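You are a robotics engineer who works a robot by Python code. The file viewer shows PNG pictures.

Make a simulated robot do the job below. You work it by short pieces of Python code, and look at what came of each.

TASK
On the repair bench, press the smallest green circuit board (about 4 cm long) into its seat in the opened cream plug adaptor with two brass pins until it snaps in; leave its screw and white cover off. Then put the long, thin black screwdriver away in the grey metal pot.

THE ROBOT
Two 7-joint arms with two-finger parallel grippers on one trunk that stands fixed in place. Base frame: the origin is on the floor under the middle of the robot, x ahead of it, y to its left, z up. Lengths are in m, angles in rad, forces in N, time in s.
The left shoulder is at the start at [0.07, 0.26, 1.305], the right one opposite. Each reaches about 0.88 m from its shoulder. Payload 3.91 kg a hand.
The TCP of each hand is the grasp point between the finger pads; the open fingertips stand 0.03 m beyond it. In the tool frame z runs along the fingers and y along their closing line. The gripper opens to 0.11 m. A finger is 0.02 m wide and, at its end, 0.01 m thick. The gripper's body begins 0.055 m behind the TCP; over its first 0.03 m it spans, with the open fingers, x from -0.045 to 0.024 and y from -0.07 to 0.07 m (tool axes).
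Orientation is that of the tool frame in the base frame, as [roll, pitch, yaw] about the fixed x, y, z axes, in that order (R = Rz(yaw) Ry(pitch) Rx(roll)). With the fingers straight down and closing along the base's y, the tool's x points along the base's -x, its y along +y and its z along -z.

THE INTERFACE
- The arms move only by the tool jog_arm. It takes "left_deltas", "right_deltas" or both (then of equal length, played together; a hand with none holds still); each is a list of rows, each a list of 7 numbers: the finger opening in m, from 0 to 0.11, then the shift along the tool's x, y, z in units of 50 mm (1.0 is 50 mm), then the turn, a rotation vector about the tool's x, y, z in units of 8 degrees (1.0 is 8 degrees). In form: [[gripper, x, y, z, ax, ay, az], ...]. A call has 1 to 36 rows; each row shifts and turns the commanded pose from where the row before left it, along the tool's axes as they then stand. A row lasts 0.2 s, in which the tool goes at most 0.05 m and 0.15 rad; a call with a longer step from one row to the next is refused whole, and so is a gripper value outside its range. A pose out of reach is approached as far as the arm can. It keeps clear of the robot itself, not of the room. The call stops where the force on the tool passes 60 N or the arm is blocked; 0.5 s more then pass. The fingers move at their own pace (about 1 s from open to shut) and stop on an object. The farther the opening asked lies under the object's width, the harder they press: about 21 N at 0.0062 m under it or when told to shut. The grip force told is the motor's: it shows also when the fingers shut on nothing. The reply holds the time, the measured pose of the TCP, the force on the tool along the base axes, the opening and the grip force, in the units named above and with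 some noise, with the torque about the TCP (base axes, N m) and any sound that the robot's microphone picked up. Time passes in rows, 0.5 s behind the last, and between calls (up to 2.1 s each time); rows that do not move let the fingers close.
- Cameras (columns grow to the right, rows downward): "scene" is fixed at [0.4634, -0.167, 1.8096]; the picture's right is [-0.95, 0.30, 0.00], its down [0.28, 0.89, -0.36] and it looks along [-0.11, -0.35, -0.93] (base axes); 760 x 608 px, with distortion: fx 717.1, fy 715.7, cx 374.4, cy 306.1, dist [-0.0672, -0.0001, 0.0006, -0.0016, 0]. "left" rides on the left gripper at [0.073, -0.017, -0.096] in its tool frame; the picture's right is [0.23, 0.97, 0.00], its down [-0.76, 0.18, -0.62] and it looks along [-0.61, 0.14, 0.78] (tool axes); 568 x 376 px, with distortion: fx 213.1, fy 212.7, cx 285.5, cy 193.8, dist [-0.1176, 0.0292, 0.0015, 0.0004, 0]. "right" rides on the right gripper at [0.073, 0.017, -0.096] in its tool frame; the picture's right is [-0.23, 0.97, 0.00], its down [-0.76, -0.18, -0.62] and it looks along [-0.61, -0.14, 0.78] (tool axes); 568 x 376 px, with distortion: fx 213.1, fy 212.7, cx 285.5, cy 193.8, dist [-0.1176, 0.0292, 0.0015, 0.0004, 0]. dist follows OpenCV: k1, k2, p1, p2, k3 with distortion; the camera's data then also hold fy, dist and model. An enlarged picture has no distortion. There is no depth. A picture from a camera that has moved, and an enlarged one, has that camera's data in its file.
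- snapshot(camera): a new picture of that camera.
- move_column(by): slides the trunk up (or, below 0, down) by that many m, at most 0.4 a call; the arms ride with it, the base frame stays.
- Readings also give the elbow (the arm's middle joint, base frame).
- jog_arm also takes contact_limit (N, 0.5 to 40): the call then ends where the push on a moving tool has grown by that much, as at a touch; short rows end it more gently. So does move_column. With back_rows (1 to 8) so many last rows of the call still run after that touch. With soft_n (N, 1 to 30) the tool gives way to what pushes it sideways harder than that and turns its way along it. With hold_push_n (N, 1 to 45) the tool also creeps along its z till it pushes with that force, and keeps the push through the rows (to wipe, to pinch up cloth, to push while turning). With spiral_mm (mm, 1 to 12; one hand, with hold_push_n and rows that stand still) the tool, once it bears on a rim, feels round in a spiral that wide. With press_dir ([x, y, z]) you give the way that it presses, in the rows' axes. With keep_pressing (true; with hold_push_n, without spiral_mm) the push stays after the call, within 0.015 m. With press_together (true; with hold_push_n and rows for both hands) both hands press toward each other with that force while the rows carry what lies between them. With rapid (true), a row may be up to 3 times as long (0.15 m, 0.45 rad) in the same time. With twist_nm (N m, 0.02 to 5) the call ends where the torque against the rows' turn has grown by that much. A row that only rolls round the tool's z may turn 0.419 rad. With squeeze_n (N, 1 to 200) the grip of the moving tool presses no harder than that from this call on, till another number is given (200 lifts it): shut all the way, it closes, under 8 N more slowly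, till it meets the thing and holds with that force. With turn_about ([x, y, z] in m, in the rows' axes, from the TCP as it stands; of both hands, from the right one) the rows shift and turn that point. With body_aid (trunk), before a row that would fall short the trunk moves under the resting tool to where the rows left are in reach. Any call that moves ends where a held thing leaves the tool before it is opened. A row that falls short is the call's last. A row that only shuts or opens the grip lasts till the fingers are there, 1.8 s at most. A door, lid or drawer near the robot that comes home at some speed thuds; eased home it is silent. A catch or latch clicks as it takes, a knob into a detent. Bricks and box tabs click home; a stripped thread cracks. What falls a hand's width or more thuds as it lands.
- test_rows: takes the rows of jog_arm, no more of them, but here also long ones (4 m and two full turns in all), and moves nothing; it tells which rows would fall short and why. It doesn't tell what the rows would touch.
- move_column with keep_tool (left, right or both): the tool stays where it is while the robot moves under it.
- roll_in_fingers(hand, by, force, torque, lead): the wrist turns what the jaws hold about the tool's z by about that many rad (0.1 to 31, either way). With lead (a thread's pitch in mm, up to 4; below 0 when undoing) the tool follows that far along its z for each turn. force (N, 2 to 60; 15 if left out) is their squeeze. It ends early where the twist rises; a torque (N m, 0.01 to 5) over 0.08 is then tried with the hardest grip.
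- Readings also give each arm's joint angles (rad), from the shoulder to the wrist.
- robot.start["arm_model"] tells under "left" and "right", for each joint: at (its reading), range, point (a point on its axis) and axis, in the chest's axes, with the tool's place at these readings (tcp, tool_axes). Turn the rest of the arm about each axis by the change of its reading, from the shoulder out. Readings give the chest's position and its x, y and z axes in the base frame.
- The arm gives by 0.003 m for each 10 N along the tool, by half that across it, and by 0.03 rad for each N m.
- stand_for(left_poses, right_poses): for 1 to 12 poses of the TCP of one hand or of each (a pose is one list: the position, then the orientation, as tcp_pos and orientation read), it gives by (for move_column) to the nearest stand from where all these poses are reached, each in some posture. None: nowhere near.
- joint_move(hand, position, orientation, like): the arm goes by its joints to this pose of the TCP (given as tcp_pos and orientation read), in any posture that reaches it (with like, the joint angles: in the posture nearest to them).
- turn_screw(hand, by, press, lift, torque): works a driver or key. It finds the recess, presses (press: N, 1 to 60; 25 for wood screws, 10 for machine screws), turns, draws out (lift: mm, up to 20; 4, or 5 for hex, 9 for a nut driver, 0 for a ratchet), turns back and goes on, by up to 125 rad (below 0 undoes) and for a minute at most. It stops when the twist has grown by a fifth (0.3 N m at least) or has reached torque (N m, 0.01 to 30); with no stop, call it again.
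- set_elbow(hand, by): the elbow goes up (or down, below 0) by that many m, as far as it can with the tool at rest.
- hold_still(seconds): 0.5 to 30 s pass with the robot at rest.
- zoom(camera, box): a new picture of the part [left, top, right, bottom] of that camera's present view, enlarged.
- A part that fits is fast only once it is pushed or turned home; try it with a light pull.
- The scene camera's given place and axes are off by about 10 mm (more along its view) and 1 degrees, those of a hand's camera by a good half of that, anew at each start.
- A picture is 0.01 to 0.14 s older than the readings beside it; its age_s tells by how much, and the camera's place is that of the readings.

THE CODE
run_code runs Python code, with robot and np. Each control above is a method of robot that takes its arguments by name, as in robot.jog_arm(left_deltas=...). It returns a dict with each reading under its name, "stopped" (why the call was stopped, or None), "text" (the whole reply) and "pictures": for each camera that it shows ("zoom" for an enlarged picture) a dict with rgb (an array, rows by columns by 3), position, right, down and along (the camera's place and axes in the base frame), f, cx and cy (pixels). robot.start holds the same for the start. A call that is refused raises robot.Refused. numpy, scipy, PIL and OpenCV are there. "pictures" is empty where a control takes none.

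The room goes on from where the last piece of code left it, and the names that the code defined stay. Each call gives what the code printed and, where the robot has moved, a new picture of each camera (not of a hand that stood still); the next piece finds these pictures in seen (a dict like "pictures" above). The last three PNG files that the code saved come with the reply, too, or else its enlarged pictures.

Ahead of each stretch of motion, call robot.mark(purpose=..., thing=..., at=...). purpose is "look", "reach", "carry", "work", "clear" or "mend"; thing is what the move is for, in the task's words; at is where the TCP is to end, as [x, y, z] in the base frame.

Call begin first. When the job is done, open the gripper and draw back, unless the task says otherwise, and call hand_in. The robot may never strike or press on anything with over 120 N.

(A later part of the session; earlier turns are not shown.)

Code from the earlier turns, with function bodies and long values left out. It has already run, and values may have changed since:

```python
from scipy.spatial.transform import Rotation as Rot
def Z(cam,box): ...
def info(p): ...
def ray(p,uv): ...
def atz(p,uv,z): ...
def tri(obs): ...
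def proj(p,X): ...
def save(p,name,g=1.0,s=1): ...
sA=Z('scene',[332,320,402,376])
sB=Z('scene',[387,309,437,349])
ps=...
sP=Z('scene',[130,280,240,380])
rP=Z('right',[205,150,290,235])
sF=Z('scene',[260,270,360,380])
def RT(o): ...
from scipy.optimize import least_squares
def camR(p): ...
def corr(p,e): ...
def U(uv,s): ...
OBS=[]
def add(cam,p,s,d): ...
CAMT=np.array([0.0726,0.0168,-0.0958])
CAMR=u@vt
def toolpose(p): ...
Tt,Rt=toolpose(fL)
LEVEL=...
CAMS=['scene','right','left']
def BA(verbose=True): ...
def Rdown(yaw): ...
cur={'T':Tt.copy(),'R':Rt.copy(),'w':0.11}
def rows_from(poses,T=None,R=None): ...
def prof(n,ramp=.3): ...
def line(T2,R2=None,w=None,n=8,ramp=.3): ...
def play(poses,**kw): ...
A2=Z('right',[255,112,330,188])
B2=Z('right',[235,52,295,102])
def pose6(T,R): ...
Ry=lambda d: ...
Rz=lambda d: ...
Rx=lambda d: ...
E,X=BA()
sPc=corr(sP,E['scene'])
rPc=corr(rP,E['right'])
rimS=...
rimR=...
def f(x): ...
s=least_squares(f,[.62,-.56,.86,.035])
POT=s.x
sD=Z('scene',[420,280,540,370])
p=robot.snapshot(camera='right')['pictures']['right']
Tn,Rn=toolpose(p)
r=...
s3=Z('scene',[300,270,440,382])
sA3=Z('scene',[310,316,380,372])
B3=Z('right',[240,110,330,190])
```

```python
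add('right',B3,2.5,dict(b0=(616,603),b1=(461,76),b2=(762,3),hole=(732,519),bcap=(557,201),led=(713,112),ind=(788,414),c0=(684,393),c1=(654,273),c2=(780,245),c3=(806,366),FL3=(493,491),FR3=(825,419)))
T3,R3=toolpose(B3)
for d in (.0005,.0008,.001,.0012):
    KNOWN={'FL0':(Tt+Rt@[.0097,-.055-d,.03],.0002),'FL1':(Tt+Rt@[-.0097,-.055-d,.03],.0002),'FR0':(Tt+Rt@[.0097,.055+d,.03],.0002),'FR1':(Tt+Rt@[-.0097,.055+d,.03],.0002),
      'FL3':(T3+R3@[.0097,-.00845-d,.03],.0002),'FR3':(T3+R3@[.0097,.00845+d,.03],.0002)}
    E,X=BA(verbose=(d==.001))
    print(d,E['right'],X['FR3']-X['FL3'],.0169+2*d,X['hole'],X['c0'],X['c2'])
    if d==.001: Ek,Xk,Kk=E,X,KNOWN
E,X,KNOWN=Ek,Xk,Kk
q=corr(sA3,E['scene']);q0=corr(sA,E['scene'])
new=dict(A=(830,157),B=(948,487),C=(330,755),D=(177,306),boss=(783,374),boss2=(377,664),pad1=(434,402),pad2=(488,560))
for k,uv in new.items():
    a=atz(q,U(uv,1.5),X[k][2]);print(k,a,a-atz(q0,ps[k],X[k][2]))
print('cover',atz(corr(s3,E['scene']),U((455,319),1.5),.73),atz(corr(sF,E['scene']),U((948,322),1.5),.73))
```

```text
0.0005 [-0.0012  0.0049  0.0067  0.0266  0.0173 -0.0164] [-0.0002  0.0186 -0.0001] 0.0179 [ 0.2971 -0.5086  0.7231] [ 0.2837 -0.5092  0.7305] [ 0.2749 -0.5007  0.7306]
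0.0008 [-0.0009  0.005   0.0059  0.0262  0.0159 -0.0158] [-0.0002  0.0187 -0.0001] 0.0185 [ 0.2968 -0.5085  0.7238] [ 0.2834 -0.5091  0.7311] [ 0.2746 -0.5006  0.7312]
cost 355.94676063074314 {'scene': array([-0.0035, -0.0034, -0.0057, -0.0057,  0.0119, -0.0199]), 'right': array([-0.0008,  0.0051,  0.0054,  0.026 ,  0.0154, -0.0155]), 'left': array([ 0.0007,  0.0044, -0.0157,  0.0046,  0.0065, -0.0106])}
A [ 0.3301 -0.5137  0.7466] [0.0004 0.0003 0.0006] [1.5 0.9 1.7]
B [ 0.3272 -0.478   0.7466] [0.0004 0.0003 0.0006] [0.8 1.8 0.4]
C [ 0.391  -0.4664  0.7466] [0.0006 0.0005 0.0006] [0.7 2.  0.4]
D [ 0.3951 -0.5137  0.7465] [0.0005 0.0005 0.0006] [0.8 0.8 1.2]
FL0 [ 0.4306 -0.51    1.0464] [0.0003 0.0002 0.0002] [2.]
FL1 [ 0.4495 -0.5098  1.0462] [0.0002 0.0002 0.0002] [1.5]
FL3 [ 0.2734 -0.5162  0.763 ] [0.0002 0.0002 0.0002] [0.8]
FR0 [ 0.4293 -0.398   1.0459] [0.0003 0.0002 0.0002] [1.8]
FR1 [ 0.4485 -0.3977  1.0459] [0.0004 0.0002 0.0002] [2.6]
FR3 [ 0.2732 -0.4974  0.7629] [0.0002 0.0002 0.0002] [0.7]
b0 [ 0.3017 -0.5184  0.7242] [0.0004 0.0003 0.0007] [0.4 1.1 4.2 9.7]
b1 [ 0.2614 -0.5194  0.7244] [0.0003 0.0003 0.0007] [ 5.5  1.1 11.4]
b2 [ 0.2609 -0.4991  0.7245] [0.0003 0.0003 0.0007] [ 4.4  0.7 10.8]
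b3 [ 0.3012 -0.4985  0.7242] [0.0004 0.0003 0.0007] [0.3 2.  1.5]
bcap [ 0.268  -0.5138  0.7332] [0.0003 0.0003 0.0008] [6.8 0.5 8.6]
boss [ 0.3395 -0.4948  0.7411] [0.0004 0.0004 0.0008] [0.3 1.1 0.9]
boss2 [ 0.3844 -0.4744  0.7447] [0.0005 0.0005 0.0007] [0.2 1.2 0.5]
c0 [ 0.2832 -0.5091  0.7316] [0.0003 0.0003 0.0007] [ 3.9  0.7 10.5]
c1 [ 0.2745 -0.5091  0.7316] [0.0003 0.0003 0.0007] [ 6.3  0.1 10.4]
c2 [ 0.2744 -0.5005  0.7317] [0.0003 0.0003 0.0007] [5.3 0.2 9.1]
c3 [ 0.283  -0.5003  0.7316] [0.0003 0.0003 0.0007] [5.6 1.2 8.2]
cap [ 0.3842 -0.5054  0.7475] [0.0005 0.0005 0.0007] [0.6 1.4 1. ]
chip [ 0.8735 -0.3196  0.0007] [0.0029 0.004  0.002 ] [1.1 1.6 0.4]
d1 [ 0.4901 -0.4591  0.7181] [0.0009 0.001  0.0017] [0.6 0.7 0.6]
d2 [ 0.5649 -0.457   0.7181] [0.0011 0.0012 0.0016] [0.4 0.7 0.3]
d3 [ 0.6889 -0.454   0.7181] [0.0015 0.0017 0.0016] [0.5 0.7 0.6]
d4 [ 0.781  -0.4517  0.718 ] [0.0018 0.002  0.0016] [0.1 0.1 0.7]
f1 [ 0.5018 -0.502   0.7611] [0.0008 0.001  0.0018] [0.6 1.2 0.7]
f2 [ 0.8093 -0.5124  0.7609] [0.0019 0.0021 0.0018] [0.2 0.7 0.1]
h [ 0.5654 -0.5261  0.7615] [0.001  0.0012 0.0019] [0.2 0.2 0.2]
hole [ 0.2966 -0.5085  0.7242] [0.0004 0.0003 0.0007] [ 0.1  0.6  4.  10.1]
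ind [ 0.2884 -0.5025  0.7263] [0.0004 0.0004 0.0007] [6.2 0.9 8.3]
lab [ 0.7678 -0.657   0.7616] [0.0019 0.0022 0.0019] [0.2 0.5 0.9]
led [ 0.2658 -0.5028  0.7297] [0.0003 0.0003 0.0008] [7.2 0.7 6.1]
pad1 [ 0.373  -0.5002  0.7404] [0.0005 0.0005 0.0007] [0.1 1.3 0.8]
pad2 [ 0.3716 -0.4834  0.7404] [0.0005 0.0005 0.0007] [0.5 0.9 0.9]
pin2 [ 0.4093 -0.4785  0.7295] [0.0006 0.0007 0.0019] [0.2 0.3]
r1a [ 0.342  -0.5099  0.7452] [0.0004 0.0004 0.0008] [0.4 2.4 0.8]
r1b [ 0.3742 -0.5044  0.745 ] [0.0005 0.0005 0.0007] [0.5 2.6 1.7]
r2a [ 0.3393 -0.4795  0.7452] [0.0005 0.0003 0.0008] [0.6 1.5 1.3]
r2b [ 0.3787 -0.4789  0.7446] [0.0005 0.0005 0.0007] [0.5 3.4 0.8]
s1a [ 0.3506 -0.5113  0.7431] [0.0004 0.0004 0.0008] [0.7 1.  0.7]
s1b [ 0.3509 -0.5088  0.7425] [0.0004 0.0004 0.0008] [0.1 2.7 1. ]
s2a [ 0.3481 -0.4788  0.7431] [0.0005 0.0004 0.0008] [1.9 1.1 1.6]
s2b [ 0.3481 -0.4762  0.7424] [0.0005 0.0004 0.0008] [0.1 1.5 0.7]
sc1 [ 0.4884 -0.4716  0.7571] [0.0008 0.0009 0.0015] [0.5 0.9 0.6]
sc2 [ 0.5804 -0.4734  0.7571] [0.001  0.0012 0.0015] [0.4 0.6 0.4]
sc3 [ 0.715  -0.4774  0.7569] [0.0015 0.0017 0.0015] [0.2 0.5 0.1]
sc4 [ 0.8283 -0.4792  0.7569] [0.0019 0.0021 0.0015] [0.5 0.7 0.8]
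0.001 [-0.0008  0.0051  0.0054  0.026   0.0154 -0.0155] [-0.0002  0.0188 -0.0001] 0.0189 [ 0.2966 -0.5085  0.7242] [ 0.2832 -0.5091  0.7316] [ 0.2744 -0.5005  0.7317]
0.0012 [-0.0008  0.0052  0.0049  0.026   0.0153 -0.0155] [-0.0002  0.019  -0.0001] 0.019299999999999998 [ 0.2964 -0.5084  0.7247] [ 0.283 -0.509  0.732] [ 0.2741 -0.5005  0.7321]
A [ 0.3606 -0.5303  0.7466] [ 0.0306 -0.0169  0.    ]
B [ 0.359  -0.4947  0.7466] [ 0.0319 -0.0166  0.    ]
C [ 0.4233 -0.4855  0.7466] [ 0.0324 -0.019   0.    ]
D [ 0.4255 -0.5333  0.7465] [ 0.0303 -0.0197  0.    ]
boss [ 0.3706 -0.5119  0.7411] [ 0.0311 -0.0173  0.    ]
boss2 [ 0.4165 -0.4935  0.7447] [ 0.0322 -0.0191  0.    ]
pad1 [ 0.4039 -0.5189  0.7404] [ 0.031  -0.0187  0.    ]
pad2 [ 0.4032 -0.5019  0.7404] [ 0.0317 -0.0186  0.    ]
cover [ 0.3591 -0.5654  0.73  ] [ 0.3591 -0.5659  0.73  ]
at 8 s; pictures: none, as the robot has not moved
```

```python
for k,uv,uv0 in (('b0',(797,464),(172,277)),('hole',(836,505),(244,349)),('b3',(830,556),(231,447)),('ind',(884,517),(333,374))):
    print(k,atz(corr(s3,E['scene']),U(uv,1.5),.722)-atz(corr(sB,E['scene']),uv0,.722))
KT={'FL0':[.0097,-.056,.03],'FL1':[-.0097,-.056,.03],'FR0':[.0097,.056,.03],'FR1':[-.0097,.056,.03],'FL3':[.0097,-.00945,.03],'FR3':[.0097,.00945,.03]}
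def BA2(sp=.0007,sr=.002,show=None):
    names=sorted({o[2] for o in OBS});idx={n:i for i,n in enumerate(names)}
    X0=[]
    for n in names:
        if n in KT: X0.append(KT[n]);continue
        o=[o for o in OBS if o[2]==n][-1];v=camR(o[1])@o[3];z=0 if n=='chip' else .74
        X0.append(o[1]['position']+v*(z-o[1]['position'][2])/v[2])
    key=lambda p:tuple(np.round(p['position'],4))
    views=[None]+list(dict.fromkeys(key(o[1]) for o in OBS if o[0]=='right'))
    vi=np.array([views.index(key(o[1])) if o[0]=='right' and o[2] not in KT else 0 for o in OBS]);nv=len(views)
    Ms=np.array([CAMR if o[2] in KT else camR(o[1]) for o in OBS]);Ps=np.array([CAMT if o[2] in KT else o[1]['position'] for o in OBS]);ci=np.array([CAMS.index(o[0]) for o in OBS]);pi=np.array([idx[o[2]] for o in OBS]);V=np.array([o[3] for o in OBS]);S=np.array([o[4] for o in OBS])
    n0=18+6*(nv-1)
    def f(x):
        E=x[:18].reshape(3,6);D=np.r_[np.zeros(6),x[18:n0]].reshape(-1,6);X=x[n0:].reshape(-1,3)
        e=E[ci]+D[vi]
        c=np.einsum('nji,nj->ni',Ms,X[pi]-Ps)-e[:,:3]
        c=Rot.from_rotvec(-e[:,3:]).apply(c);c/=np.linalg.norm(c,axis=1,keepdims=True)
        r=[((c-V)/S[:,None]).ravel(),E[0]/[.007,.007,.012,.012,.012,.012],E[1]/([.004]*3+[.007]*3),E[2]/([.004]*3+[.007]*3),(D/([sp]*3+[sr]*3)).ravel()]
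        for n,x0 in KT.items(): r.append((X[idx[n]]-x0)/.0002)
        for g,s in LEVEL:
            z=X[[idx[n] for n in g if n in idx],2];r.append((z-z.mean())/s)
        r.append([X[idx['chip'],2]/.002])
        return np.concatenate(r)
    s=least_squares(f,np.r_[np.zeros(n0),np.ravel(X0)],loss='soft_l1',f_scale=2,x_scale=0.001)
    E=dict(zip(CAMS,s.x[:18].reshape(3,6)));X=dict(zip(names,s.x[n0:].reshape(-1,3)));D=dict(zip(views[1:],s.x[18:n0].reshape(-1,6)))
    sd=np.sqrt(np.diag(np.linalg.pinv(s.jac.T@s.jac)))
    print('cost',s.cost,E)
    for v in D.values(): print('  view',v)
    rr=np.linalg.norm(s.fun[:3*len(OBS)].reshape(-1,3),axis=1)
    for n in (show or names): print(n,X[n],sd[n0+3*idx[n]:n0+3+3*idx[n]],rr[pi==idx[n]].round(1))
    return E,X,D
E,X,D=BA2(show=['A','C','boss','pad1','r1b','r2b','b0','b1','b2','hole','c0','c2','bcap','ind','led','d1','FL0','FL3','FR3'])
E,X,D=BA2(.0015,.004,show=['A','C','boss','pad1','r1b','r2b','b0','b1','b2','hole','c0','c2','bcap','ind','led','d1','FL0','FL3','FR3'])
```

```text
b0 [ 0.0001 -0.0004  0.    ]
hole [0.0002 0.0001 0.    ]
b3 [-0.0001 -0.0002  0.    ]
ind [ 0.0001 -0.0002  0.    ]
cost 31.857033501395264 {'scene': array([ 0.0045,  0.0017, -0.0071, -0.0011,  0.0043,  0.0057]), 'right': array([ 0.0016,  0.0031,  0.0054,  0.0123, -0.004 , -0.001 ]), 'left': array([-0.0011,  0.0041, -0.0093, -0.0045, -0.0095, -0.0058])}
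  view [-0.0003 -0.0001 -0.0001  0.0014 -0.0007 -0.0005]
  view [ 0.0009 -0.0002  0.0006  0.0001  0.0011  0.0005]
  view [-0.0005  0.0002 -0.0002 -0.0002 -0.0005 -0.0003]
A [ 0.3316 -0.5139  0.746 ] [0.0007 0.0007 0.0012] [1.1 0.3 0.6]
C [ 0.3937 -0.468   0.746 ] [0.0008 0.0007 0.0011] [0.8 0.7 0.4]
boss [ 0.3416 -0.4953  0.7402] [0.0007 0.0007 0.0012] [0.3 0.4 0.1]
pad1 [ 0.375  -0.5015  0.7399] [0.0008 0.0007 0.0012] [0.2 0.2 0.1]
r1b [ 0.376  -0.5056  0.7445] [0.0008 0.0007 0.0012] [0.3 1.4 0.9]
r2b [ 0.3811 -0.4802  0.7441] [0.0008 0.0007 0.0012] [0.8 1.7 0.3]
b0 [ 0.3034 -0.5188  0.722 ] [0.0007 0.0007 0.0013] [0.7 0.1 0.5 0.3]
b1 [ 0.2627 -0.5188  0.722 ] [0.0006 0.0007 0.0014] [0.6 0.4 0.4]
b2 [ 0.2627 -0.4983  0.722 ] [0.0006 0.0007 0.0014] [0.3 0.4 0.2]
hole [ 0.2985 -0.5086  0.722 ] [0.0007 0.0007 0.0013] [0.1 0.6 0.4 0.3]
c0 [ 0.285  -0.5089  0.7288] [0.0006 0.0007 0.0013] [0.5 0.7 0.3]
c2 [ 0.2763 -0.5002  0.7288] [0.0006 0.0007 0.0013] [0.3 0.4 0.1]
bcap [ 0.2696 -0.5136  0.7299] [0.0006 0.0007 0.0014] [0.1 0.5 0.3]
ind [ 0.2904 -0.5026  0.7236] [0.0007 0.0007 0.0013] [0.7 0.6 0.4]
led [ 0.2676 -0.5026  0.7258] [0.0006 0.0007 0.0014] [0.4 0.4 0.6]
d1 [ 0.4934 -0.4634  0.7182] [0.0011 0.001  0.0019] [0.3 0.6 0.3]
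FL0 [ 0.0096 -0.056   0.03  ] [0.0002 0.0002 0.0002] [0.4]
FL3 [ 0.0096 -0.0095  0.03  ] [0.0001 0.0001 0.0002] [0.2]
FR3 [0.0096 0.0094 0.03  ] [0.0001 0.0001 0.0002] [0.2]
cost 29.81881455722325 {'scene': array([ 0.005 ,  0.0015, -0.0054, -0.0014,  0.004 ,  0.0056]), 'right': array([ 0.0016,  0.0028,  0.0053,  0.0098, -0.0037, -0.0007]), 'left': array([-0.0015,  0.0038, -0.0093, -0.0044, -0.0093, -0.0054])}
  view [-0.0005 -0.0001  0.0003  0.004  -0.0006 -0.0006]
  view [ 0.001  -0.0005  0.0009  0.0009  0.0005  0.    ]
  view [-0.0004  0.0001 -0.0001 -0.     -0.0004 -0.0006]
A [ 0.3315 -0.5138  0.746 ] [0.0011 0.0011 0.0018] [1.  0.4 0.5]
C [ 0.3935 -0.4679  0.7461] [0.0012 0.0011 0.0018] [0.8 0.8 0.3]
boss [ 0.3414 -0.4952  0.7403] [0.0011 0.0011 0.0019] [0.3 0.5 0.1]
pad1 [ 0.3748 -0.5014  0.74  ] [0.0012 0.0012 0.0019] [0.2 0.2 0. ]
r1b [ 0.3758 -0.5056  0.7446] [0.0012 0.0012 0.0018] [0.3 1.4 0.9]
r2b [ 0.3809 -0.4802  0.7442] [0.0012 0.0011 0.0018] [0.8 1.8 0.3]
b0 [ 0.3033 -0.5186  0.7223] [0.0011 0.0012 0.002 ] [0.6 0.2 0.4 0.3]
b1 [ 0.2628 -0.5187  0.7222] [0.0011 0.0012 0.002 ] [0.6 0.4 0.4]
b2 [ 0.2627 -0.4982  0.7223] [0.0011 0.0011 0.002 ] [0.2 0.3 0.1]
hole [ 0.2984 -0.5085  0.7223] [0.0011 0.0012 0.002 ] [0.1 0.6 0.3 0.2]
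c0 [ 0.285  -0.5088  0.729 ] [0.0011 0.0011 0.002 ] [0.5 0.7 0.2]
c2 [ 0.2763 -0.5001  0.729 ] [0.0011 0.0011 0.002 ] [0.3 0.4 0.1]
bcap [ 0.2696 -0.5135  0.7301] [0.0011 0.0011 0.002 ] [0.1 0.5 0.3]
ind [ 0.2904 -0.5025  0.7239] [0.0011 0.0011 0.002 ] [0.7 0.7 0.4]
led [ 0.2676 -0.5025  0.7261] [0.0011 0.0011 0.002 ] [0.4 0.4 0.6]
d1 [ 0.4931 -0.4634  0.7183] [0.0016 0.0014 0.0023] [0.3 0.6 0.3]
FL0 [ 0.0096 -0.056   0.03  ] [0.0002 0.0002 0.0002] [0.4]
FL3 [ 0.0096 -0.0095  0.03  ] [0.0001 0.0001 0.0002] [0.2]
FR3 [0.0096 0.0094 0.03  ] [0.0001 0.0001 0.0002] [0.2]
at 8 s; pictures: none, as the robot has not moved
```

```python
E,X,D=BA2(show=['hole'])
def cam_in_tool():
    e=E['right'];return CAMT+CAMR@e[:3],CAMR@Rot.from_rotvec(e[3:]).as_matrix()
CT,CR=cam_in_tool();print(CT,CR)
q=corr(B3,E['right']+list(D.values())[2]);Rtrue=camR(q)@CR.T;Ttrue=q['position']-Rtrue@CT
print(Ttrue,Rot.from_matrix(Rtrue@Rdown(np.pi).T).as_rotvec())
for k in ['b0','b1','b2','b3','hole','c0','c1','c2','c3','bcap','ind','led']: print(k,X[k],Rtrue.T@(X[k]-Ttrue))
# cap radius
a=atz(q,U([(513,200),(602,198),(559,243)],2.5),X['bcap'][2]);print(np.linalg.norm(a-X['bcap'],axis=1))
print('pliers',atz(q,U([(303,560),(270,490),(185,417)],2.5),.729))
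```

```text
cost 31.857033501395264 {'scene': array([ 0.0045,  0.0017, -0.0071, -0.0011,  0.0043,  0.0057]), 'right': array([ 0.0016,  0.0031,  0.0054,  0.0123, -0.004 , -0.001 ]), 'left': array([-0.0011,  0.0041, -0.0093, -0.0045, -0.0095, -0.0058])}
  view [-0.0003 -0.0001 -0.0001  0.0014 -0.0007 -0.0005]
  view [ 0.0009 -0.0002  0.0006  0.0001  0.0011  0.0005]
  view [-0.0005  0.0002 -0.0002 -0.0002 -0.0005 -0.0003]
hole [ 0.2985 -0.5086  0.722 ] [0.0007 0.0007 0.0013] [0.1 0.6 0.4 0.3]
[ 0.0666  0.0171 -0.0936] [[-0.2278 -0.7683 -0.5982]
 [ 0.9737 -0.1774 -0.143 ]
 [ 0.0038 -0.615   0.7885]]
[ 0.2828 -0.5071  0.7931] [ 0.0013  0.0001 -0.002 ]
b0 [ 0.3034 -0.5188  0.722 ] [-0.0206 -0.0118  0.0711]
b1 [ 0.2627 -0.5188  0.722 ] [ 0.0201 -0.0119  0.0711]
b2 [ 0.2627 -0.4983  0.722 ] [0.0201 0.0086 0.0711]
b3 [ 0.3034 -0.4984  0.722 ] [-0.0205  0.0086  0.0712]
hole [ 0.2985 -0.5086  0.722 ] [-0.0157 -0.0016  0.0711]
c0 [ 0.285  -0.5089  0.7288] [-0.0022 -0.0019  0.0644]
c1 [ 0.2762 -0.5089  0.7288] [ 0.0067 -0.0019  0.0644]
c2 [ 0.2763 -0.5002  0.7288] [0.0066 0.0068 0.0644]
c3 [ 0.285  -0.5002  0.7287] [-0.0022  0.0067  0.0644]
bcap [ 0.2696 -0.5136  0.7299] [ 0.0132 -0.0067  0.0633]
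ind [ 0.2904 -0.5026  0.7236] [-0.0076  0.0044  0.0695]
led [ 0.2676 -0.5026  0.7258] [0.0152 0.0043 0.0673]
[0.0029 0.0029 0.0028]
pliers [[ 0.2911 -0.5388  0.729 ]
 [ 0.2853 -0.5392  0.729 ]
 [ 0.2787 -0.5431  0.729 ]]
at 8 s; pictures: none, as the robot has not moved
```

```python
robot.mark(purpose='reach',thing='smallest green circuit board',at=[0.2843,-0.5046,0.7553])
tg=cur['T']+cur['R']@np.array([-.0015,.0024,.0374])
r=play(line(tg,None,None,n=6,ramp=.4))
B4=Z('right',[235,112,345,204]);save(B4,'c.png',.55,2.5)
```

```text
t: 9.6
right_tcp_pos: [0.2845, -0.5054, 0.7557]
right_orientation: [-3.14, -0.001, -3.141]
right_wrist_force: [-0.3, 0.4, 0.0]
right_ft_torque: [-0.01, -0.02, -0.03]
right_width: 0.0169
right_gripper_force: 0.1
right_joint angles: [-0.564, 2.077, -0.281, 2.262, -0.604, -0.145, 2.267]
right_elbow: [0.1899, -0.5947, 1.2168]
right joints allow a turn about the tool's z of: [0.698, -5.236]
trunk travel left (down, up): [-0.595, 0.345]
chest position: [-0.0001, -0.0005, 1.085]
chest axes: [[1.0, 0.0, -0.0001], [0.0, 1.0, 0.0002], [0.0001, -0.0002, 1.0]]
cmd [ 0.2845 -0.5042  0.7576] cam-derived [ 0.2849 -0.5036  0.7563] rot err [-0.0006  0.0018  0.0003]
at 10 s; pictures: scene, right, c.png
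```

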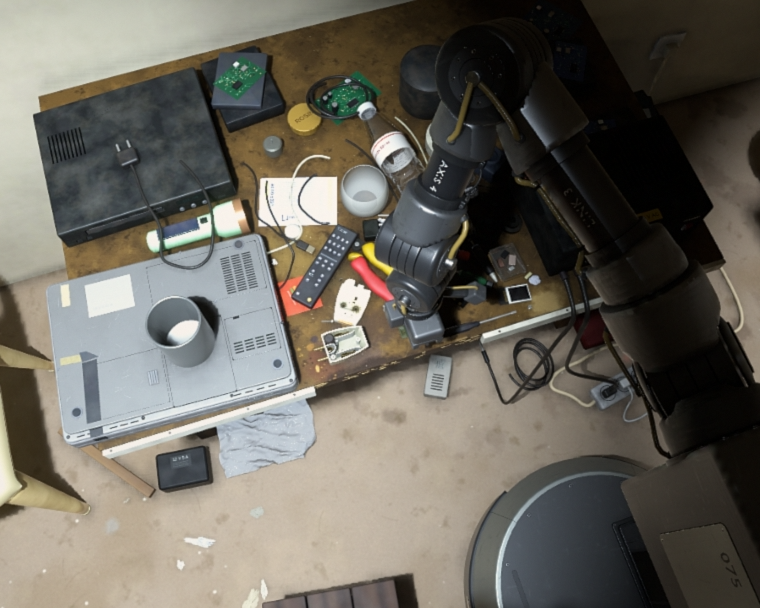

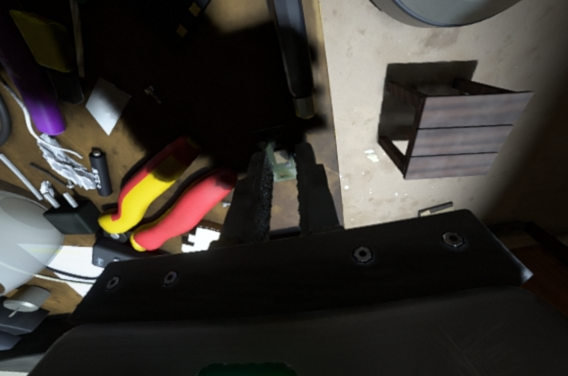

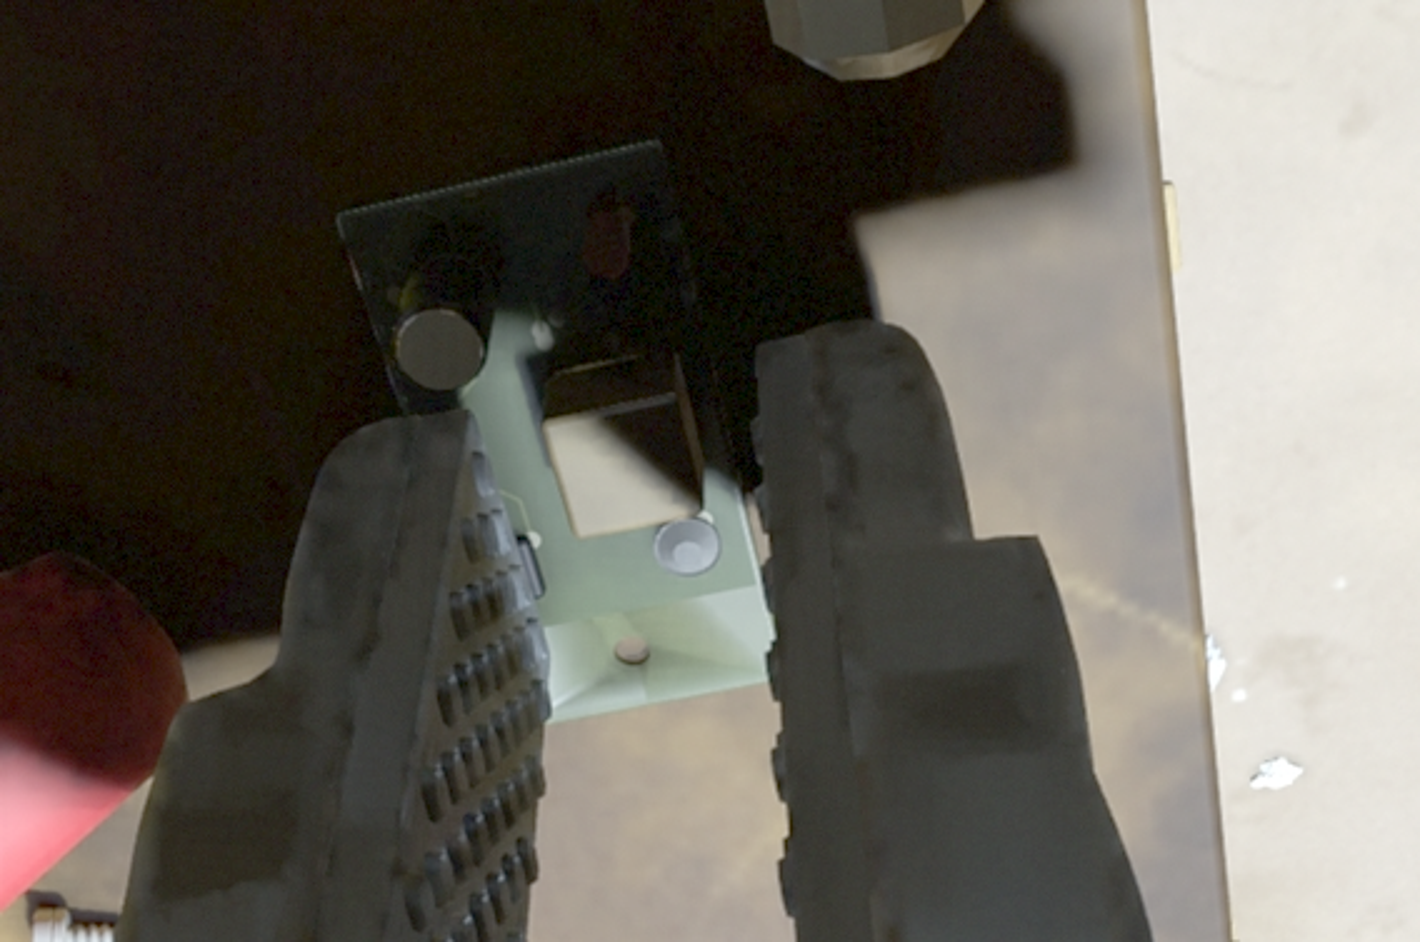

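```python
def toolcam(p):
    q=dict(p);q['position']=CT;q['right'],q['down'],q['along']=CR.T;return q
BOARD={k:X[k]-X['hole'] for k in ['b0','b1','b2','b3','hole','c0','c1','c2','c3','bcap','ind','led']}
def fit(p,s,obs,model,R0_,t0,full=False):
    q=toolcam(p);M=np.array([model[k] for k in obs]);uv=U(list(obs.values()),s)
    def RR(x): return Rot.from_rotvec(x[3:] if full else [0,0,x[3]]).as_matrix()@R0_
    f=lambda x:(proj(q,M@RR(x).T+x[:3])-uv).ravel()
    so=least_squares(f,np.r_[t0,np.zeros(3 if full else 1)],x_scale=.001)
    print('fit',so.x,'rms px',np.sqrt(np.mean(so.fun**2)),'sd',np.sqrt(np.diag(np.linalg.inv(so.jac.T@so.jac)))*.7)
    return so.x[:3],RR(so.x)
o4=dict(b1=(336,219),b2=(660,145),hole=(632,650),bcap=(439,350),ind=(688,553),c0=(579,540),c1=(543,422),c2=(676,393),c3=(704,510))
tb,Rb=fit(B4,2.5,o4,BOARD,Rdown(np.pi).T,[-.014,-.004,.033])
for k in BOARD: print(k,tb+Rb@BOARD[k])
print(proj(toolcam(B4),[[.0096,-.0095,.03],[.0096,.0094,.03]])*2.5+.75)
```

```text
fit [-0.0144 -0.0048  0.0361 -0.0024] rms px 0.7582205244364818 sd [0.0002 0.0001 0.0004 0.003 ]
b0 [-0.0193 -0.0149  0.0361]
b1 [ 0.0214 -0.0151  0.0361]
b2 [0.0215 0.0055 0.0361]
b3 [-0.0192  0.0055  0.0361]
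hole [-0.0144 -0.0048  0.0361]
c0 [-0.0009 -0.0051  0.0294]
c1 [ 0.008  -0.0051  0.0293]
c2 [0.0079 0.0036 0.0293]
c3 [-0.0009  0.0036  0.0294]
bcap [ 0.0145 -0.0098  0.0282]
ind [-0.0063  0.0012  0.0345]
led [0.0165 0.0011 0.0323]
[[469.4784 408.5031]
 [759.6666 346.1466]]
at 10 s; pictures: none, as the robot has not moved
```

```python
def Zavg(cam,box,n=6):
    ps_=[Z(cam,box) for _ in range(n)];p=dict(ps_[0]);p['rgb']=np.mean([x['rgb'] for x in ps_],0);return p
B4b=Zavg('right',[250,122,310,188],8);save(B4b,'a.png',.45,2.5)
add('right',B4,2.5,o4)
E,X,D=BA2(show=['A','C','boss','pad1','r1b','r2b','b0','b1','b2','hole','c0','c1','c2','c3','bcap','ind','led','d1','FL0','FL3','FR3'])
o3=dict(b0=(616,603),b1=(461,76),b2=(762,3),hole=(732,519),bcap=(557,201),led=(713,112),ind=(788,414),c0=(684,393),c1=(654,273),c2=(780,245),c3=(806,366))
fit(B3,2.5,o3,BOARD,Rdown(np.pi).T,[-.014,-.004,.07])
save(B3['rgb'][0:260,150:400],'b.png',.45,4)
```

```text
cost 38.9263433846932 {'scene': array([ 0.0054,  0.0013, -0.008 , -0.0018,  0.0032,  0.0061]), 'right': array([ 0.0015,  0.0029,  0.0053,  0.0109, -0.0031, -0.0006]), 'left': array([-0.0008,  0.0041, -0.0093, -0.0056, -0.0091, -0.0061])}
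  view [-0.0002  0.     -0.0001  0.0016 -0.0007 -0.0005]
  view [ 0.001  -0.0003  0.0009  0.0003  0.0012  0.0003]
  view [-0.0004 -0.      0.0002 -0.0001 -0.0003 -0.0005]
  view [-0.0002  0.0002 -0.0007 -0.0004 -0.0002  0.0006]
A [ 0.3321 -0.5138  0.7453] [0.0006 0.0005 0.001 ] [1.2 0.3 0.6]
C [ 0.3942 -0.4678  0.7454] [0.0007 0.0006 0.001 ] [0.9 0.7 0.4]
boss [ 0.342  -0.4952  0.7395] [0.0006 0.0005 0.0011] [0.3 0.4 0.1]
pad1 [ 0.3755 -0.5014  0.7393] [0.0007 0.0006 0.0011] [0.2 0.2 0. ]
r1b [ 0.3765 -0.5055  0.7439] [0.0007 0.0006 0.001 ] [0.4 1.4 0.9]
r2b [ 0.3816 -0.4801  0.7435] [0.0007 0.0006 0.001 ] [0.8 1.7 0.3]
b0 [ 0.3038 -0.5187  0.7211] [0.0006 0.0005 0.0011] [0.7 0.1 0.5 0.4]
b1 [ 0.2631 -0.5189  0.7212] [0.0005 0.0005 0.0011] [0.2 0.8 1.2 1.6]
b2 [ 0.2631 -0.4982  0.7212] [0.0005 0.0005 0.0011] [0.7 0.5 0.8 1.5]
hole [ 0.2989 -0.5086  0.7211] [0.0006 0.0005 0.0011] [0.1 0.6 0.6 0.2 0.8]
c0 [ 0.2854 -0.5088  0.7277] [0.0006 0.0005 0.0011] [0.2 1.  0.3 0.5]
c1 [ 0.2766 -0.5089  0.7277] [0.0005 0.0005 0.0011] [1.  0.5 0.6 0.3]
c2 [ 0.2766 -0.5001  0.7277] [0.0005 0.0005 0.0011] [0.3 0.5 0.3 0.3]
c3 [ 0.2854 -0.5002  0.7276] [0.0006 0.0005 0.0011] [0.4 0.5 0.6 1.4]
bcap [ 0.27   -0.5136  0.7288] [0.0005 0.0005 0.0012] [0.1 0.5 0.5 0.2]
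ind [ 0.2908 -0.5026  0.7228] [0.0006 0.0005 0.0011] [0.7 0.7 0.2 0.3]
led [ 0.268  -0.5026  0.7248] [0.0005 0.0005 0.0012] [0.4 0.4 0.6]
d1 [ 0.4941 -0.4632  0.718 ] [0.0011 0.0009 0.0018] [0.3 0.6 0.4]
FL0 [ 0.0096 -0.056   0.03  ] [0.0002 0.0002 0.0002] [0.4]
FL3 [ 0.0096 -0.0095  0.03  ] [0.0001 0.0001 0.0002] [0.2]
FR3 [0.0096 0.0094 0.03  ] [0.0001 0.0001 0.0002] [0.2]
fit [-0.0157 -0.0016  0.0712 -0.0017] rms px 0.19924621308986476 sd [0.0002 0.0001 0.0004 0.0025]
at 10 s; pictures: a.png, b.png
```

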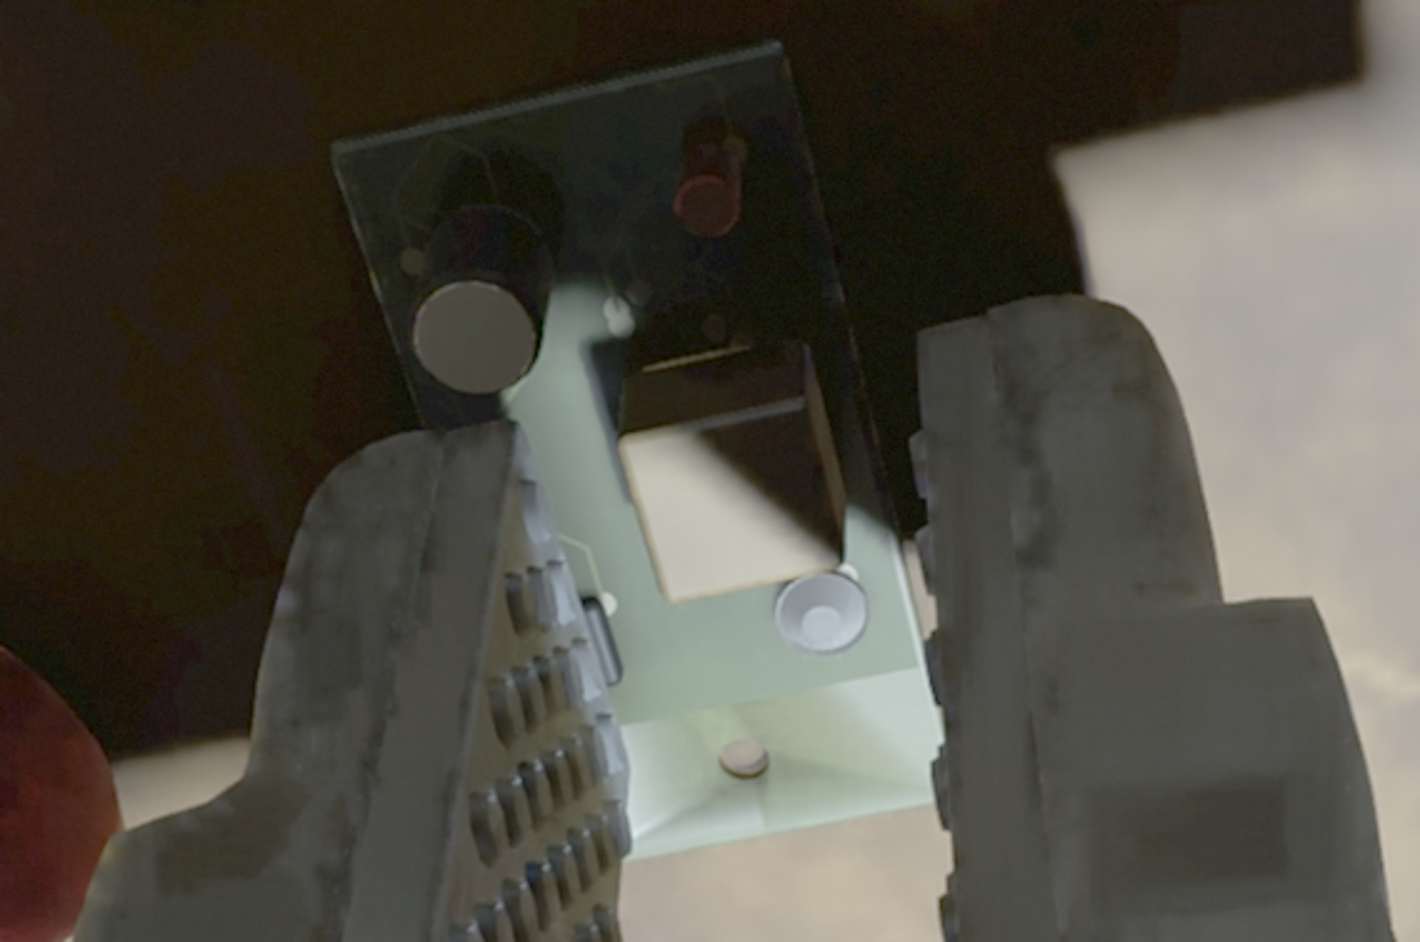

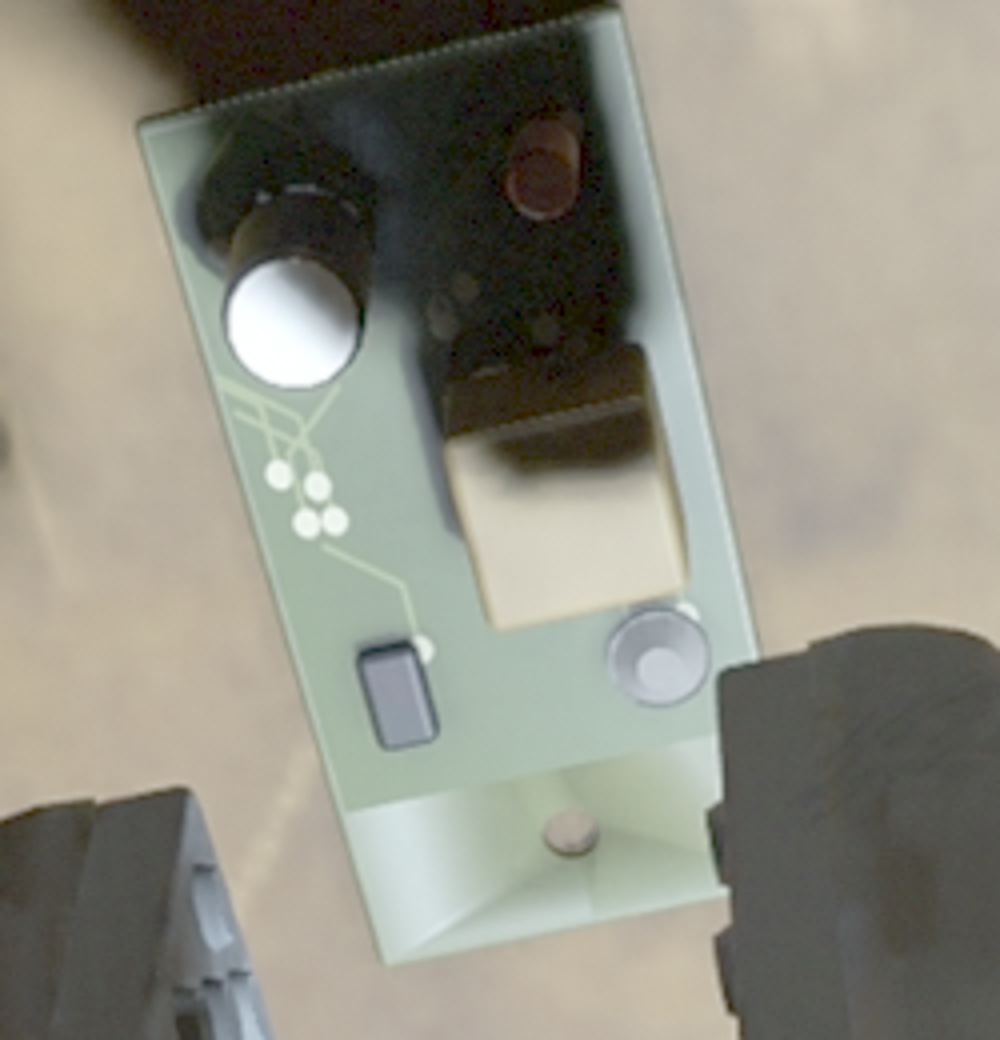

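```python
OBS[:]=[o for o in OBS if not((o[1] is B4) or (o[1] is B3 and o[2] not in KT))]
o3=dict(b1=(137,128),b2=(620,11),b0=(388,966),bcap=(293,322),led=(542,183),ind=(660,667),hole=(571,833),dA=(420,649),dB=(685,614),dC=(464,287),dD=(541,326),c0=(493,631),c1=(443,440),c2=(650,396),c3=(688,586))
o3={k:(v[0]+600,v[1]) for k,v in o3.items()}
o4=dict(b1=(331,156),b2=(783,51),bcap=(473,337),led=(707,206),ind=(824,622),hole=(744,759),dA=(607,604),dB=(848,572),dC=(638,293),dD=(714,326),c0=(667,603),c1=(618,439),c2=(808,402),c3=(842,566))
add('right',B3,4,o3);add('right',B4b,2.5,o4);add('right',B2,2.5,dict(dA=(645,604),dB=(832,576),dC=(661,301),dD=(722,333)))
add('right',B4b,2.5,dict(FL3=(516,418),FR3=(917,331)))
LEVEL[4]=(['b0','b1','b2','b3','hole','dA','dB','dC','dD'],.00005)
E,X,D=BA2(show=['A','C','boss','pad1','r1b','r2b','b0','b1','b2','hole','c0','c1','c2','c3','bcap','ind','led','dA','dC','d1','FL0','FL3','FR3'])
CT,CR=cam_in_tool();print(CT)
BOARD={k:X[k]-X['hole'] for k in ['b0','b1','b2','b3','hole','c0','c1','c2','c3','bcap','ind','led','dA','dB','dC','dD']}
fit(B3,4,o3,BOARD,Rdown(np.pi).T,[-.014,-.004,.07])
tb,Rb=fit(B4b,2.5,o4,BOARD,Rdown(np.pi).T,[-.014,-.004,.033])
for k in BOARD: print(k,tb+Rb@BOARD[k])
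```

```text
cost 43.96365135460651 {'scene': array([ 0.0061,  0.0014, -0.0084, -0.0018,  0.0023,  0.0063]), 'right': array([ 0.0016,  0.0028,  0.0053,  0.01  , -0.0034, -0.0004]), 'left': array([-0.0007,  0.004 , -0.0092, -0.0062, -0.0092, -0.0064])}
  view [-0.0002  0.     -0.      0.0017 -0.0005 -0.0006]
  view [ 0.0009 -0.0003  0.0011  0.0003  0.0016  0.0001]
  view [-0.0004  0.      0.0001  0.0002 -0.0002 -0.0004]
  view [-0.0001  0.0001 -0.0007 -0.0009 -0.0008  0.0009]
A [ 0.3323 -0.5138  0.7451] [0.0006 0.0005 0.001 ] [1.2 0.3 0.6]
C [ 0.3945 -0.4678  0.7451] [0.0007 0.0006 0.001 ] [0.9 0.7 0.4]
boss [ 0.3423 -0.4952  0.7392] [0.0006 0.0005 0.0011] [0.3 0.4 0.1]
pad1 [ 0.3758 -0.5014  0.7391] [0.0007 0.0006 0.001 ] [0.2 0.2 0. ]
r1b [ 0.3768 -0.5056  0.7437] [0.0007 0.0006 0.001 ] [0.4 1.4 0.9]
r2b [ 0.3819 -0.4801  0.7433] [0.0007 0.0006 0.001 ] [0.8 1.7 0.3]
b0 [ 0.3041 -0.5188  0.7208] [0.0006 0.0005 0.0011] [0.7 0.2 0.4 0.2]
b1 [ 0.2634 -0.519   0.7208] [0.0005 0.0005 0.0011] [0.6 1.  0.8 1.4]
b2 [ 0.2634 -0.4982  0.7208] [0.0005 0.0005 0.0011] [1.3 0.7 0.4 1.3]
hole [ 0.2992 -0.5086  0.7208] [0.0006 0.0005 0.0011] [0.1 0.5 0.4 0.3 0.5]
c0 [ 0.2856 -0.5089  0.7274] [0.0006 0.0005 0.001 ] [0.7 0.7 0.1 0.3]
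c1 [ 0.2768 -0.509   0.7275] [0.0005 0.0005 0.001 ] [0.5 0.5 0.  0.2]
c2 [ 0.2769 -0.5001  0.7275] [0.0005 0.0005 0.001 ] [0.6 0.6 0.4 0.4]
c3 [ 0.2856 -0.5003  0.7273] [0.0005 0.0005 0.001 ] [1.  0.6 0.7 1.3]
bcap [ 0.2702 -0.5137  0.7283] [0.0005 0.0005 0.0011] [0.1 0.4 0.6 0.5]
ind [ 0.2911 -0.5026  0.7226] [0.0006 0.0005 0.0011] [0.9 0.7 0.7 0.4]
led [ 0.2682 -0.5026  0.7244] [0.0005 0.0005 0.0011] [0.3 0.2 0.5 0.3]
dA [ 0.2886 -0.5131  0.7208] [0.0006 0.0005 0.0011] [0.4 0.6 0.5]
dC [ 0.273  -0.5073  0.7208] [0.0005 0.0005 0.0011] [0.4 0.2 0.3]
d1 [ 0.4945 -0.4632  0.7179] [0.001  0.0009 0.0018] [0.3 0.7 0.4]
FL0 [ 0.0096 -0.056   0.03  ] [0.0002 0.0002 0.0002] [0.4]
FL3 [ 0.0096 -0.0094  0.03  ] [0.0001 0.0001 0.0002] [0.5 0.2]
FR3 [0.0097 0.0093 0.03  ] [0.0001 0.0001 0.0002] [1.1 1.2]
[ 0.0669  0.0171 -0.0934]
fit [-0.0163 -0.0017  0.072  -0.001 ] rms px 0.2987882041460466 sd [0.0002 0.0001 0.0004 0.0024]
fit [-0.0146 -0.0048  0.0363 -0.0018] rms px 0.37637688305870404 sd [0.0001 0.0001 0.0002 0.0019]
b0 [-0.0195 -0.0149  0.0363]
b1 [ 0.0211 -0.0152  0.0362]
b2 [0.0212 0.0056 0.0362]
b3 [-0.0195  0.0055  0.0363]
hole [-0.0146 -0.0048  0.0363]
c0 [-0.0011 -0.0051  0.0296]
c1 [ 0.0078 -0.0051  0.0296]
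c2 [0.0077 0.0037 0.0295]
c3 [-0.001   0.0035  0.0297]
bcap [ 0.0144 -0.0099  0.0288]
ind [-0.0065  0.0013  0.0345]
led [0.0164 0.0012 0.0326]
dA [-0.0041 -0.0093  0.0363]
dB [-0.0051  0.0028  0.0363]
dC [ 0.0116 -0.0035  0.0363]
dD [ 0.0092 -0.0004  0.0363]
at 10 s; pictures: none, as the robot has not moved
```

```python
tg=cur['T']+cur['R']@np.array([0,-.0007,.0026])
ps_=line(tg,None,None,n=2,ramp=0)
ps_+= [(tg,cur['R'],0.0)]*2
r=play(ps_)
B5=Zavg('right',[250,122,310,188],6);save(B5,'a.png',.45,2.5)
```

```text
t: 10.9
right_tcp_pos: [0.2855, -0.5052, 0.7535]
right_orientation: [-3.14, -0.001, -3.141]
right_wrist_force: [0.6, -0.3, 0.2]
right_mean force: [-0.07, 0.14, -0.02]
right_ft_torque: [-0.01, 0.02, 0.01]
right_width: 0.0079
right_gripper_force: 21.3
right_joint angles: [-0.578, 2.07, -0.274, 2.257, -0.602, -0.148, 2.262]
right_elbow: [0.1862, -0.5956, 1.2151]
right joints allow a turn about the tool's z of: [0.698, -5.236]
trunk travel left (down, up): [-0.595, 0.345]
chest position: [0.0, -0.0006, 1.085]
chest axes: [[1.0, 0.0, -0.0001], [0.0, 1.0, 0.0003], [0.0001, -0.0003, 1.0]]
cmd [ 0.2845 -0.5049  0.755 ] cam-derived [ 0.2846 -0.5051  0.7532] rot err [ 0.0002  0.0041 -0.0011]
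at 11 s; pictures: scene, right, a.png
```

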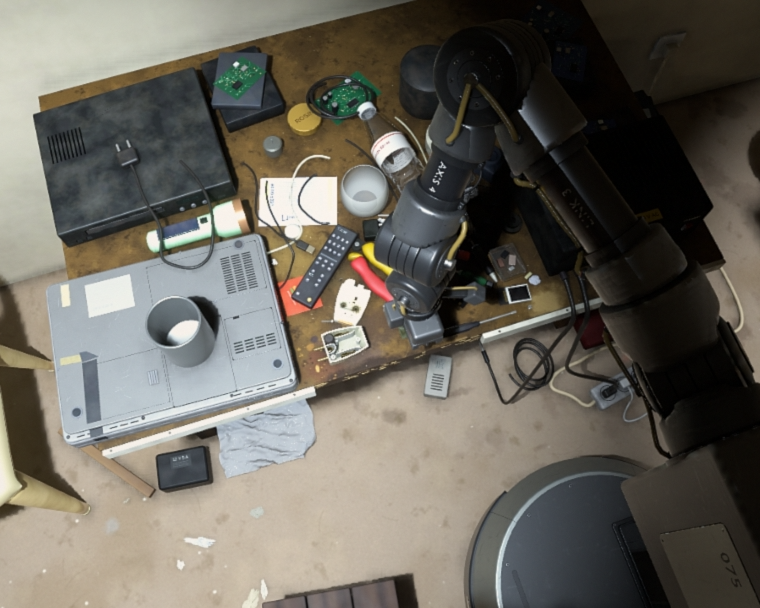

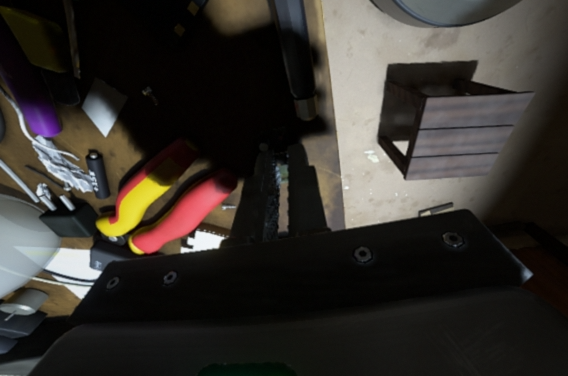

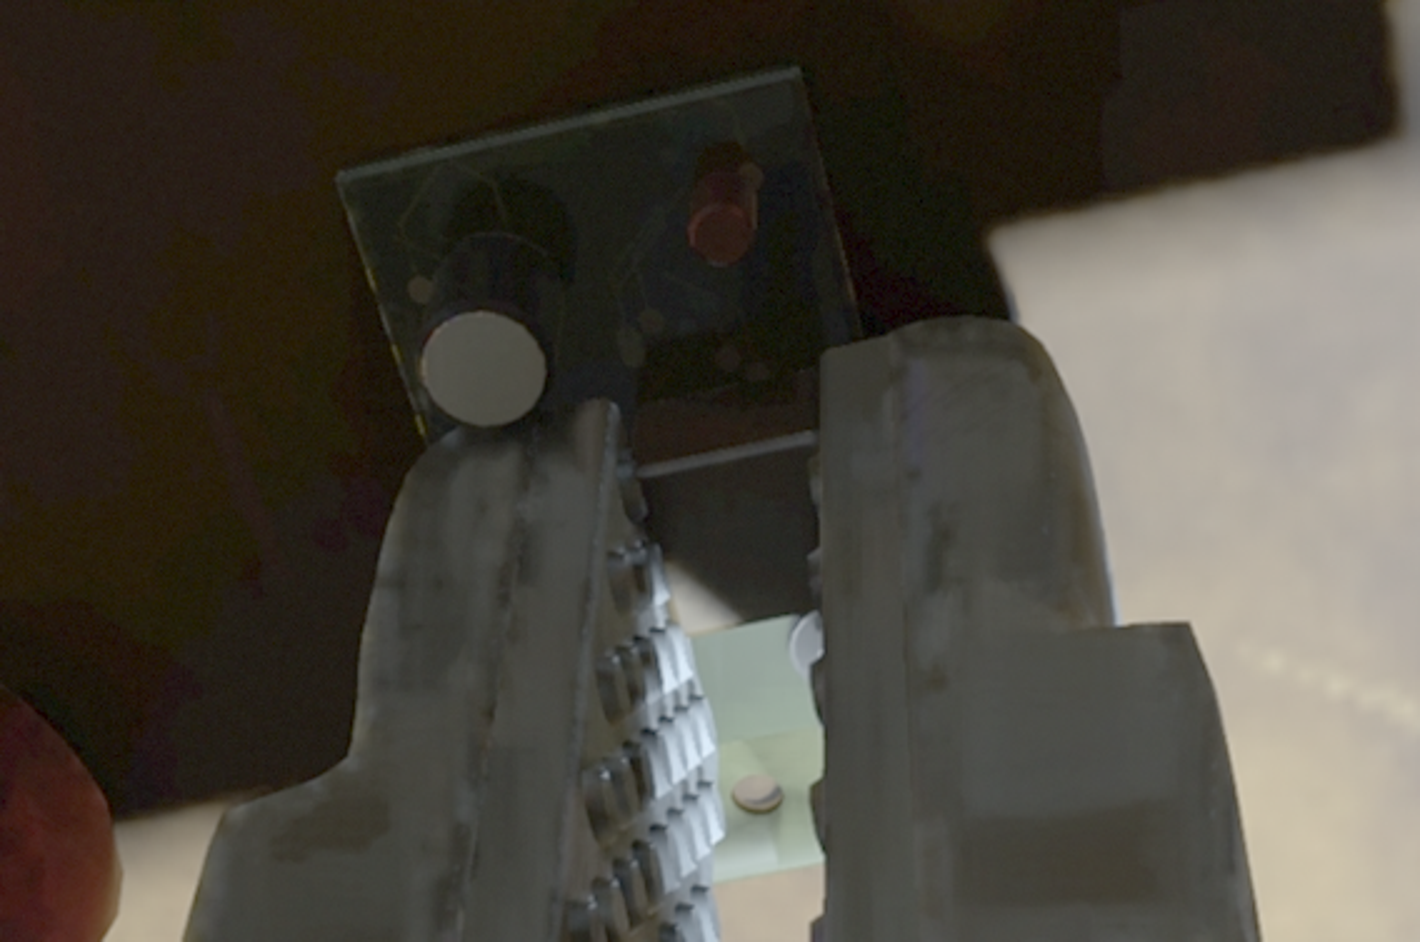

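```python
o5=dict(b1=(336,183),b2=(801,75),bcap=(484,368),led=(721,234),hole=(758,794),dC=(651,322),dD=(727,356))
tb,Rb=fit(B5,2.5,o5,BOARD,Rdown(np.pi).T,[-.014,-.004,.033])
ak=['A','B','C','D','boss','boss2','pad1','pad2','cap','r1a','r1b','r2a','r2b','s1a','s1b','s2a','s2b','pin2']
ax=(X['C']+X['D']-X['A']-X['B']);yaw0=np.arctan2(ax[1],ax[0])
for a,b in (('A','B'),('D','C'),('pad1','pad2')): d=X[b]-X[a];print(np.arctan2(-d[0],d[1]))
print('yaw0',yaw0)
ADP={k:Rz(-np.degrees(yaw0))@(X[k]-X['boss']) for k in ak}
for k in ak: print(k,ADP[k])
sA4=Z('scene',[310,316,380,372]);print('scene change',np.abs(sA4['rgb'].astype(float)-sA3['rgb']).mean());save(sA4,'a.png',.8,1.5)
q=corr(sA3,E['scene'])
f=lambda x:(proj(q,np.array([ADP[k] for k in new])@Rz(x[2]).T+[x[0],x[1],X['boss'][2]])-U(list(new.values()),1.5)).ravel()
so=least_squares(f,[.37,-.51,2]);print(so.x,so.fun.round(1))
SEAT=np.array([so.x[0],so.x[1],X['boss'][2]]);SY=so.x[2]
# ribs' inner edges in the adaptor frame
q2=corr(A2,E['right']+list(D.values())[1])
for uv in [(548,362),(590,465),(620,550),(633,607),(795,290),(815,390),(850,520),(877,601),(790,601)]:
    print(uv,Rz(-np.degrees(yaw0))@(atz(q2,U(uv,2.5),X['r1b'][2]-.0002)-X['boss']))
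Rgoal=Rz(SY+180)@Rb.T;Tgoal=SEAT+[0,0,.0013]-Rgoal@tb;print(Tgoal,Rot.from_matrix(Rgoal).as_euler('xyz'))
```

```text
fit [-0.0145 -0.004   0.0324 -0.0017] rms px 0.5583629675059676 sd [0.0001 0.0001 0.0003 0.0025]
0.06050014786226943
0.06616641820710868
0.061747410572714975
yaw0 0.06521152932592907
A [-0.0112 -0.018   0.0058]
B [-0.011   0.018   0.0058]
C [0.0539 0.0239 0.0059]
D [ 0.0539 -0.0239  0.0059]
boss [0. 0. 0.]
boss2 [0.0465 0.0164 0.0042]
pad1 [ 0.033  -0.0084 -0.0002]
pad2 [ 0.0331  0.0085 -0.0002]
cap [ 0.0436 -0.0145  0.0071]
r1a [ 0.0011 -0.0153  0.0042]
r1b [ 0.0338 -0.0126  0.0045]
r2a [0.0011 0.0154 0.004 ]
r2b [0.0405 0.0125 0.0041]
s1a [ 0.0096 -0.0175  0.0023]
s1b [ 0.0101 -0.015   0.0017]
s2a [0.0099 0.0152 0.002 ]
s2b [0.0102 0.0179 0.0014]
pin2 [ 0.0713  0.0094 -0.0127]
scene change 0.8126123587386919
[ 0.3732 -0.5133  1.3205] [ 0.5 -1.1  0.3  0.  -1.3 -1.1  0.1  1.1 -0.4  0.5  0.9  0.1  0.1  0.6
 -0.2 -0. ]
(548, 362) [ 0.0063 -0.012   0.0043]
(590, 465) [ 0.0176 -0.0114  0.0043]
(620, 550) [ 0.0272 -0.0113  0.0043]
(633, 607) [ 0.0337 -0.0119  0.0043]
(795, 290) [0.0062 0.0121 0.0043]
(815, 390) [0.0163 0.0114 0.0043]
(850, 520) [0.0306 0.0113 0.0043]
(877, 601) [0.0401 0.0118 0.0043]
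(790, 601) [0.0376 0.0034 0.0043]
[ 0.3878 -0.517   0.773 ] [3.1416 0.     0.0214]
at 11 s; pictures: a.png
```

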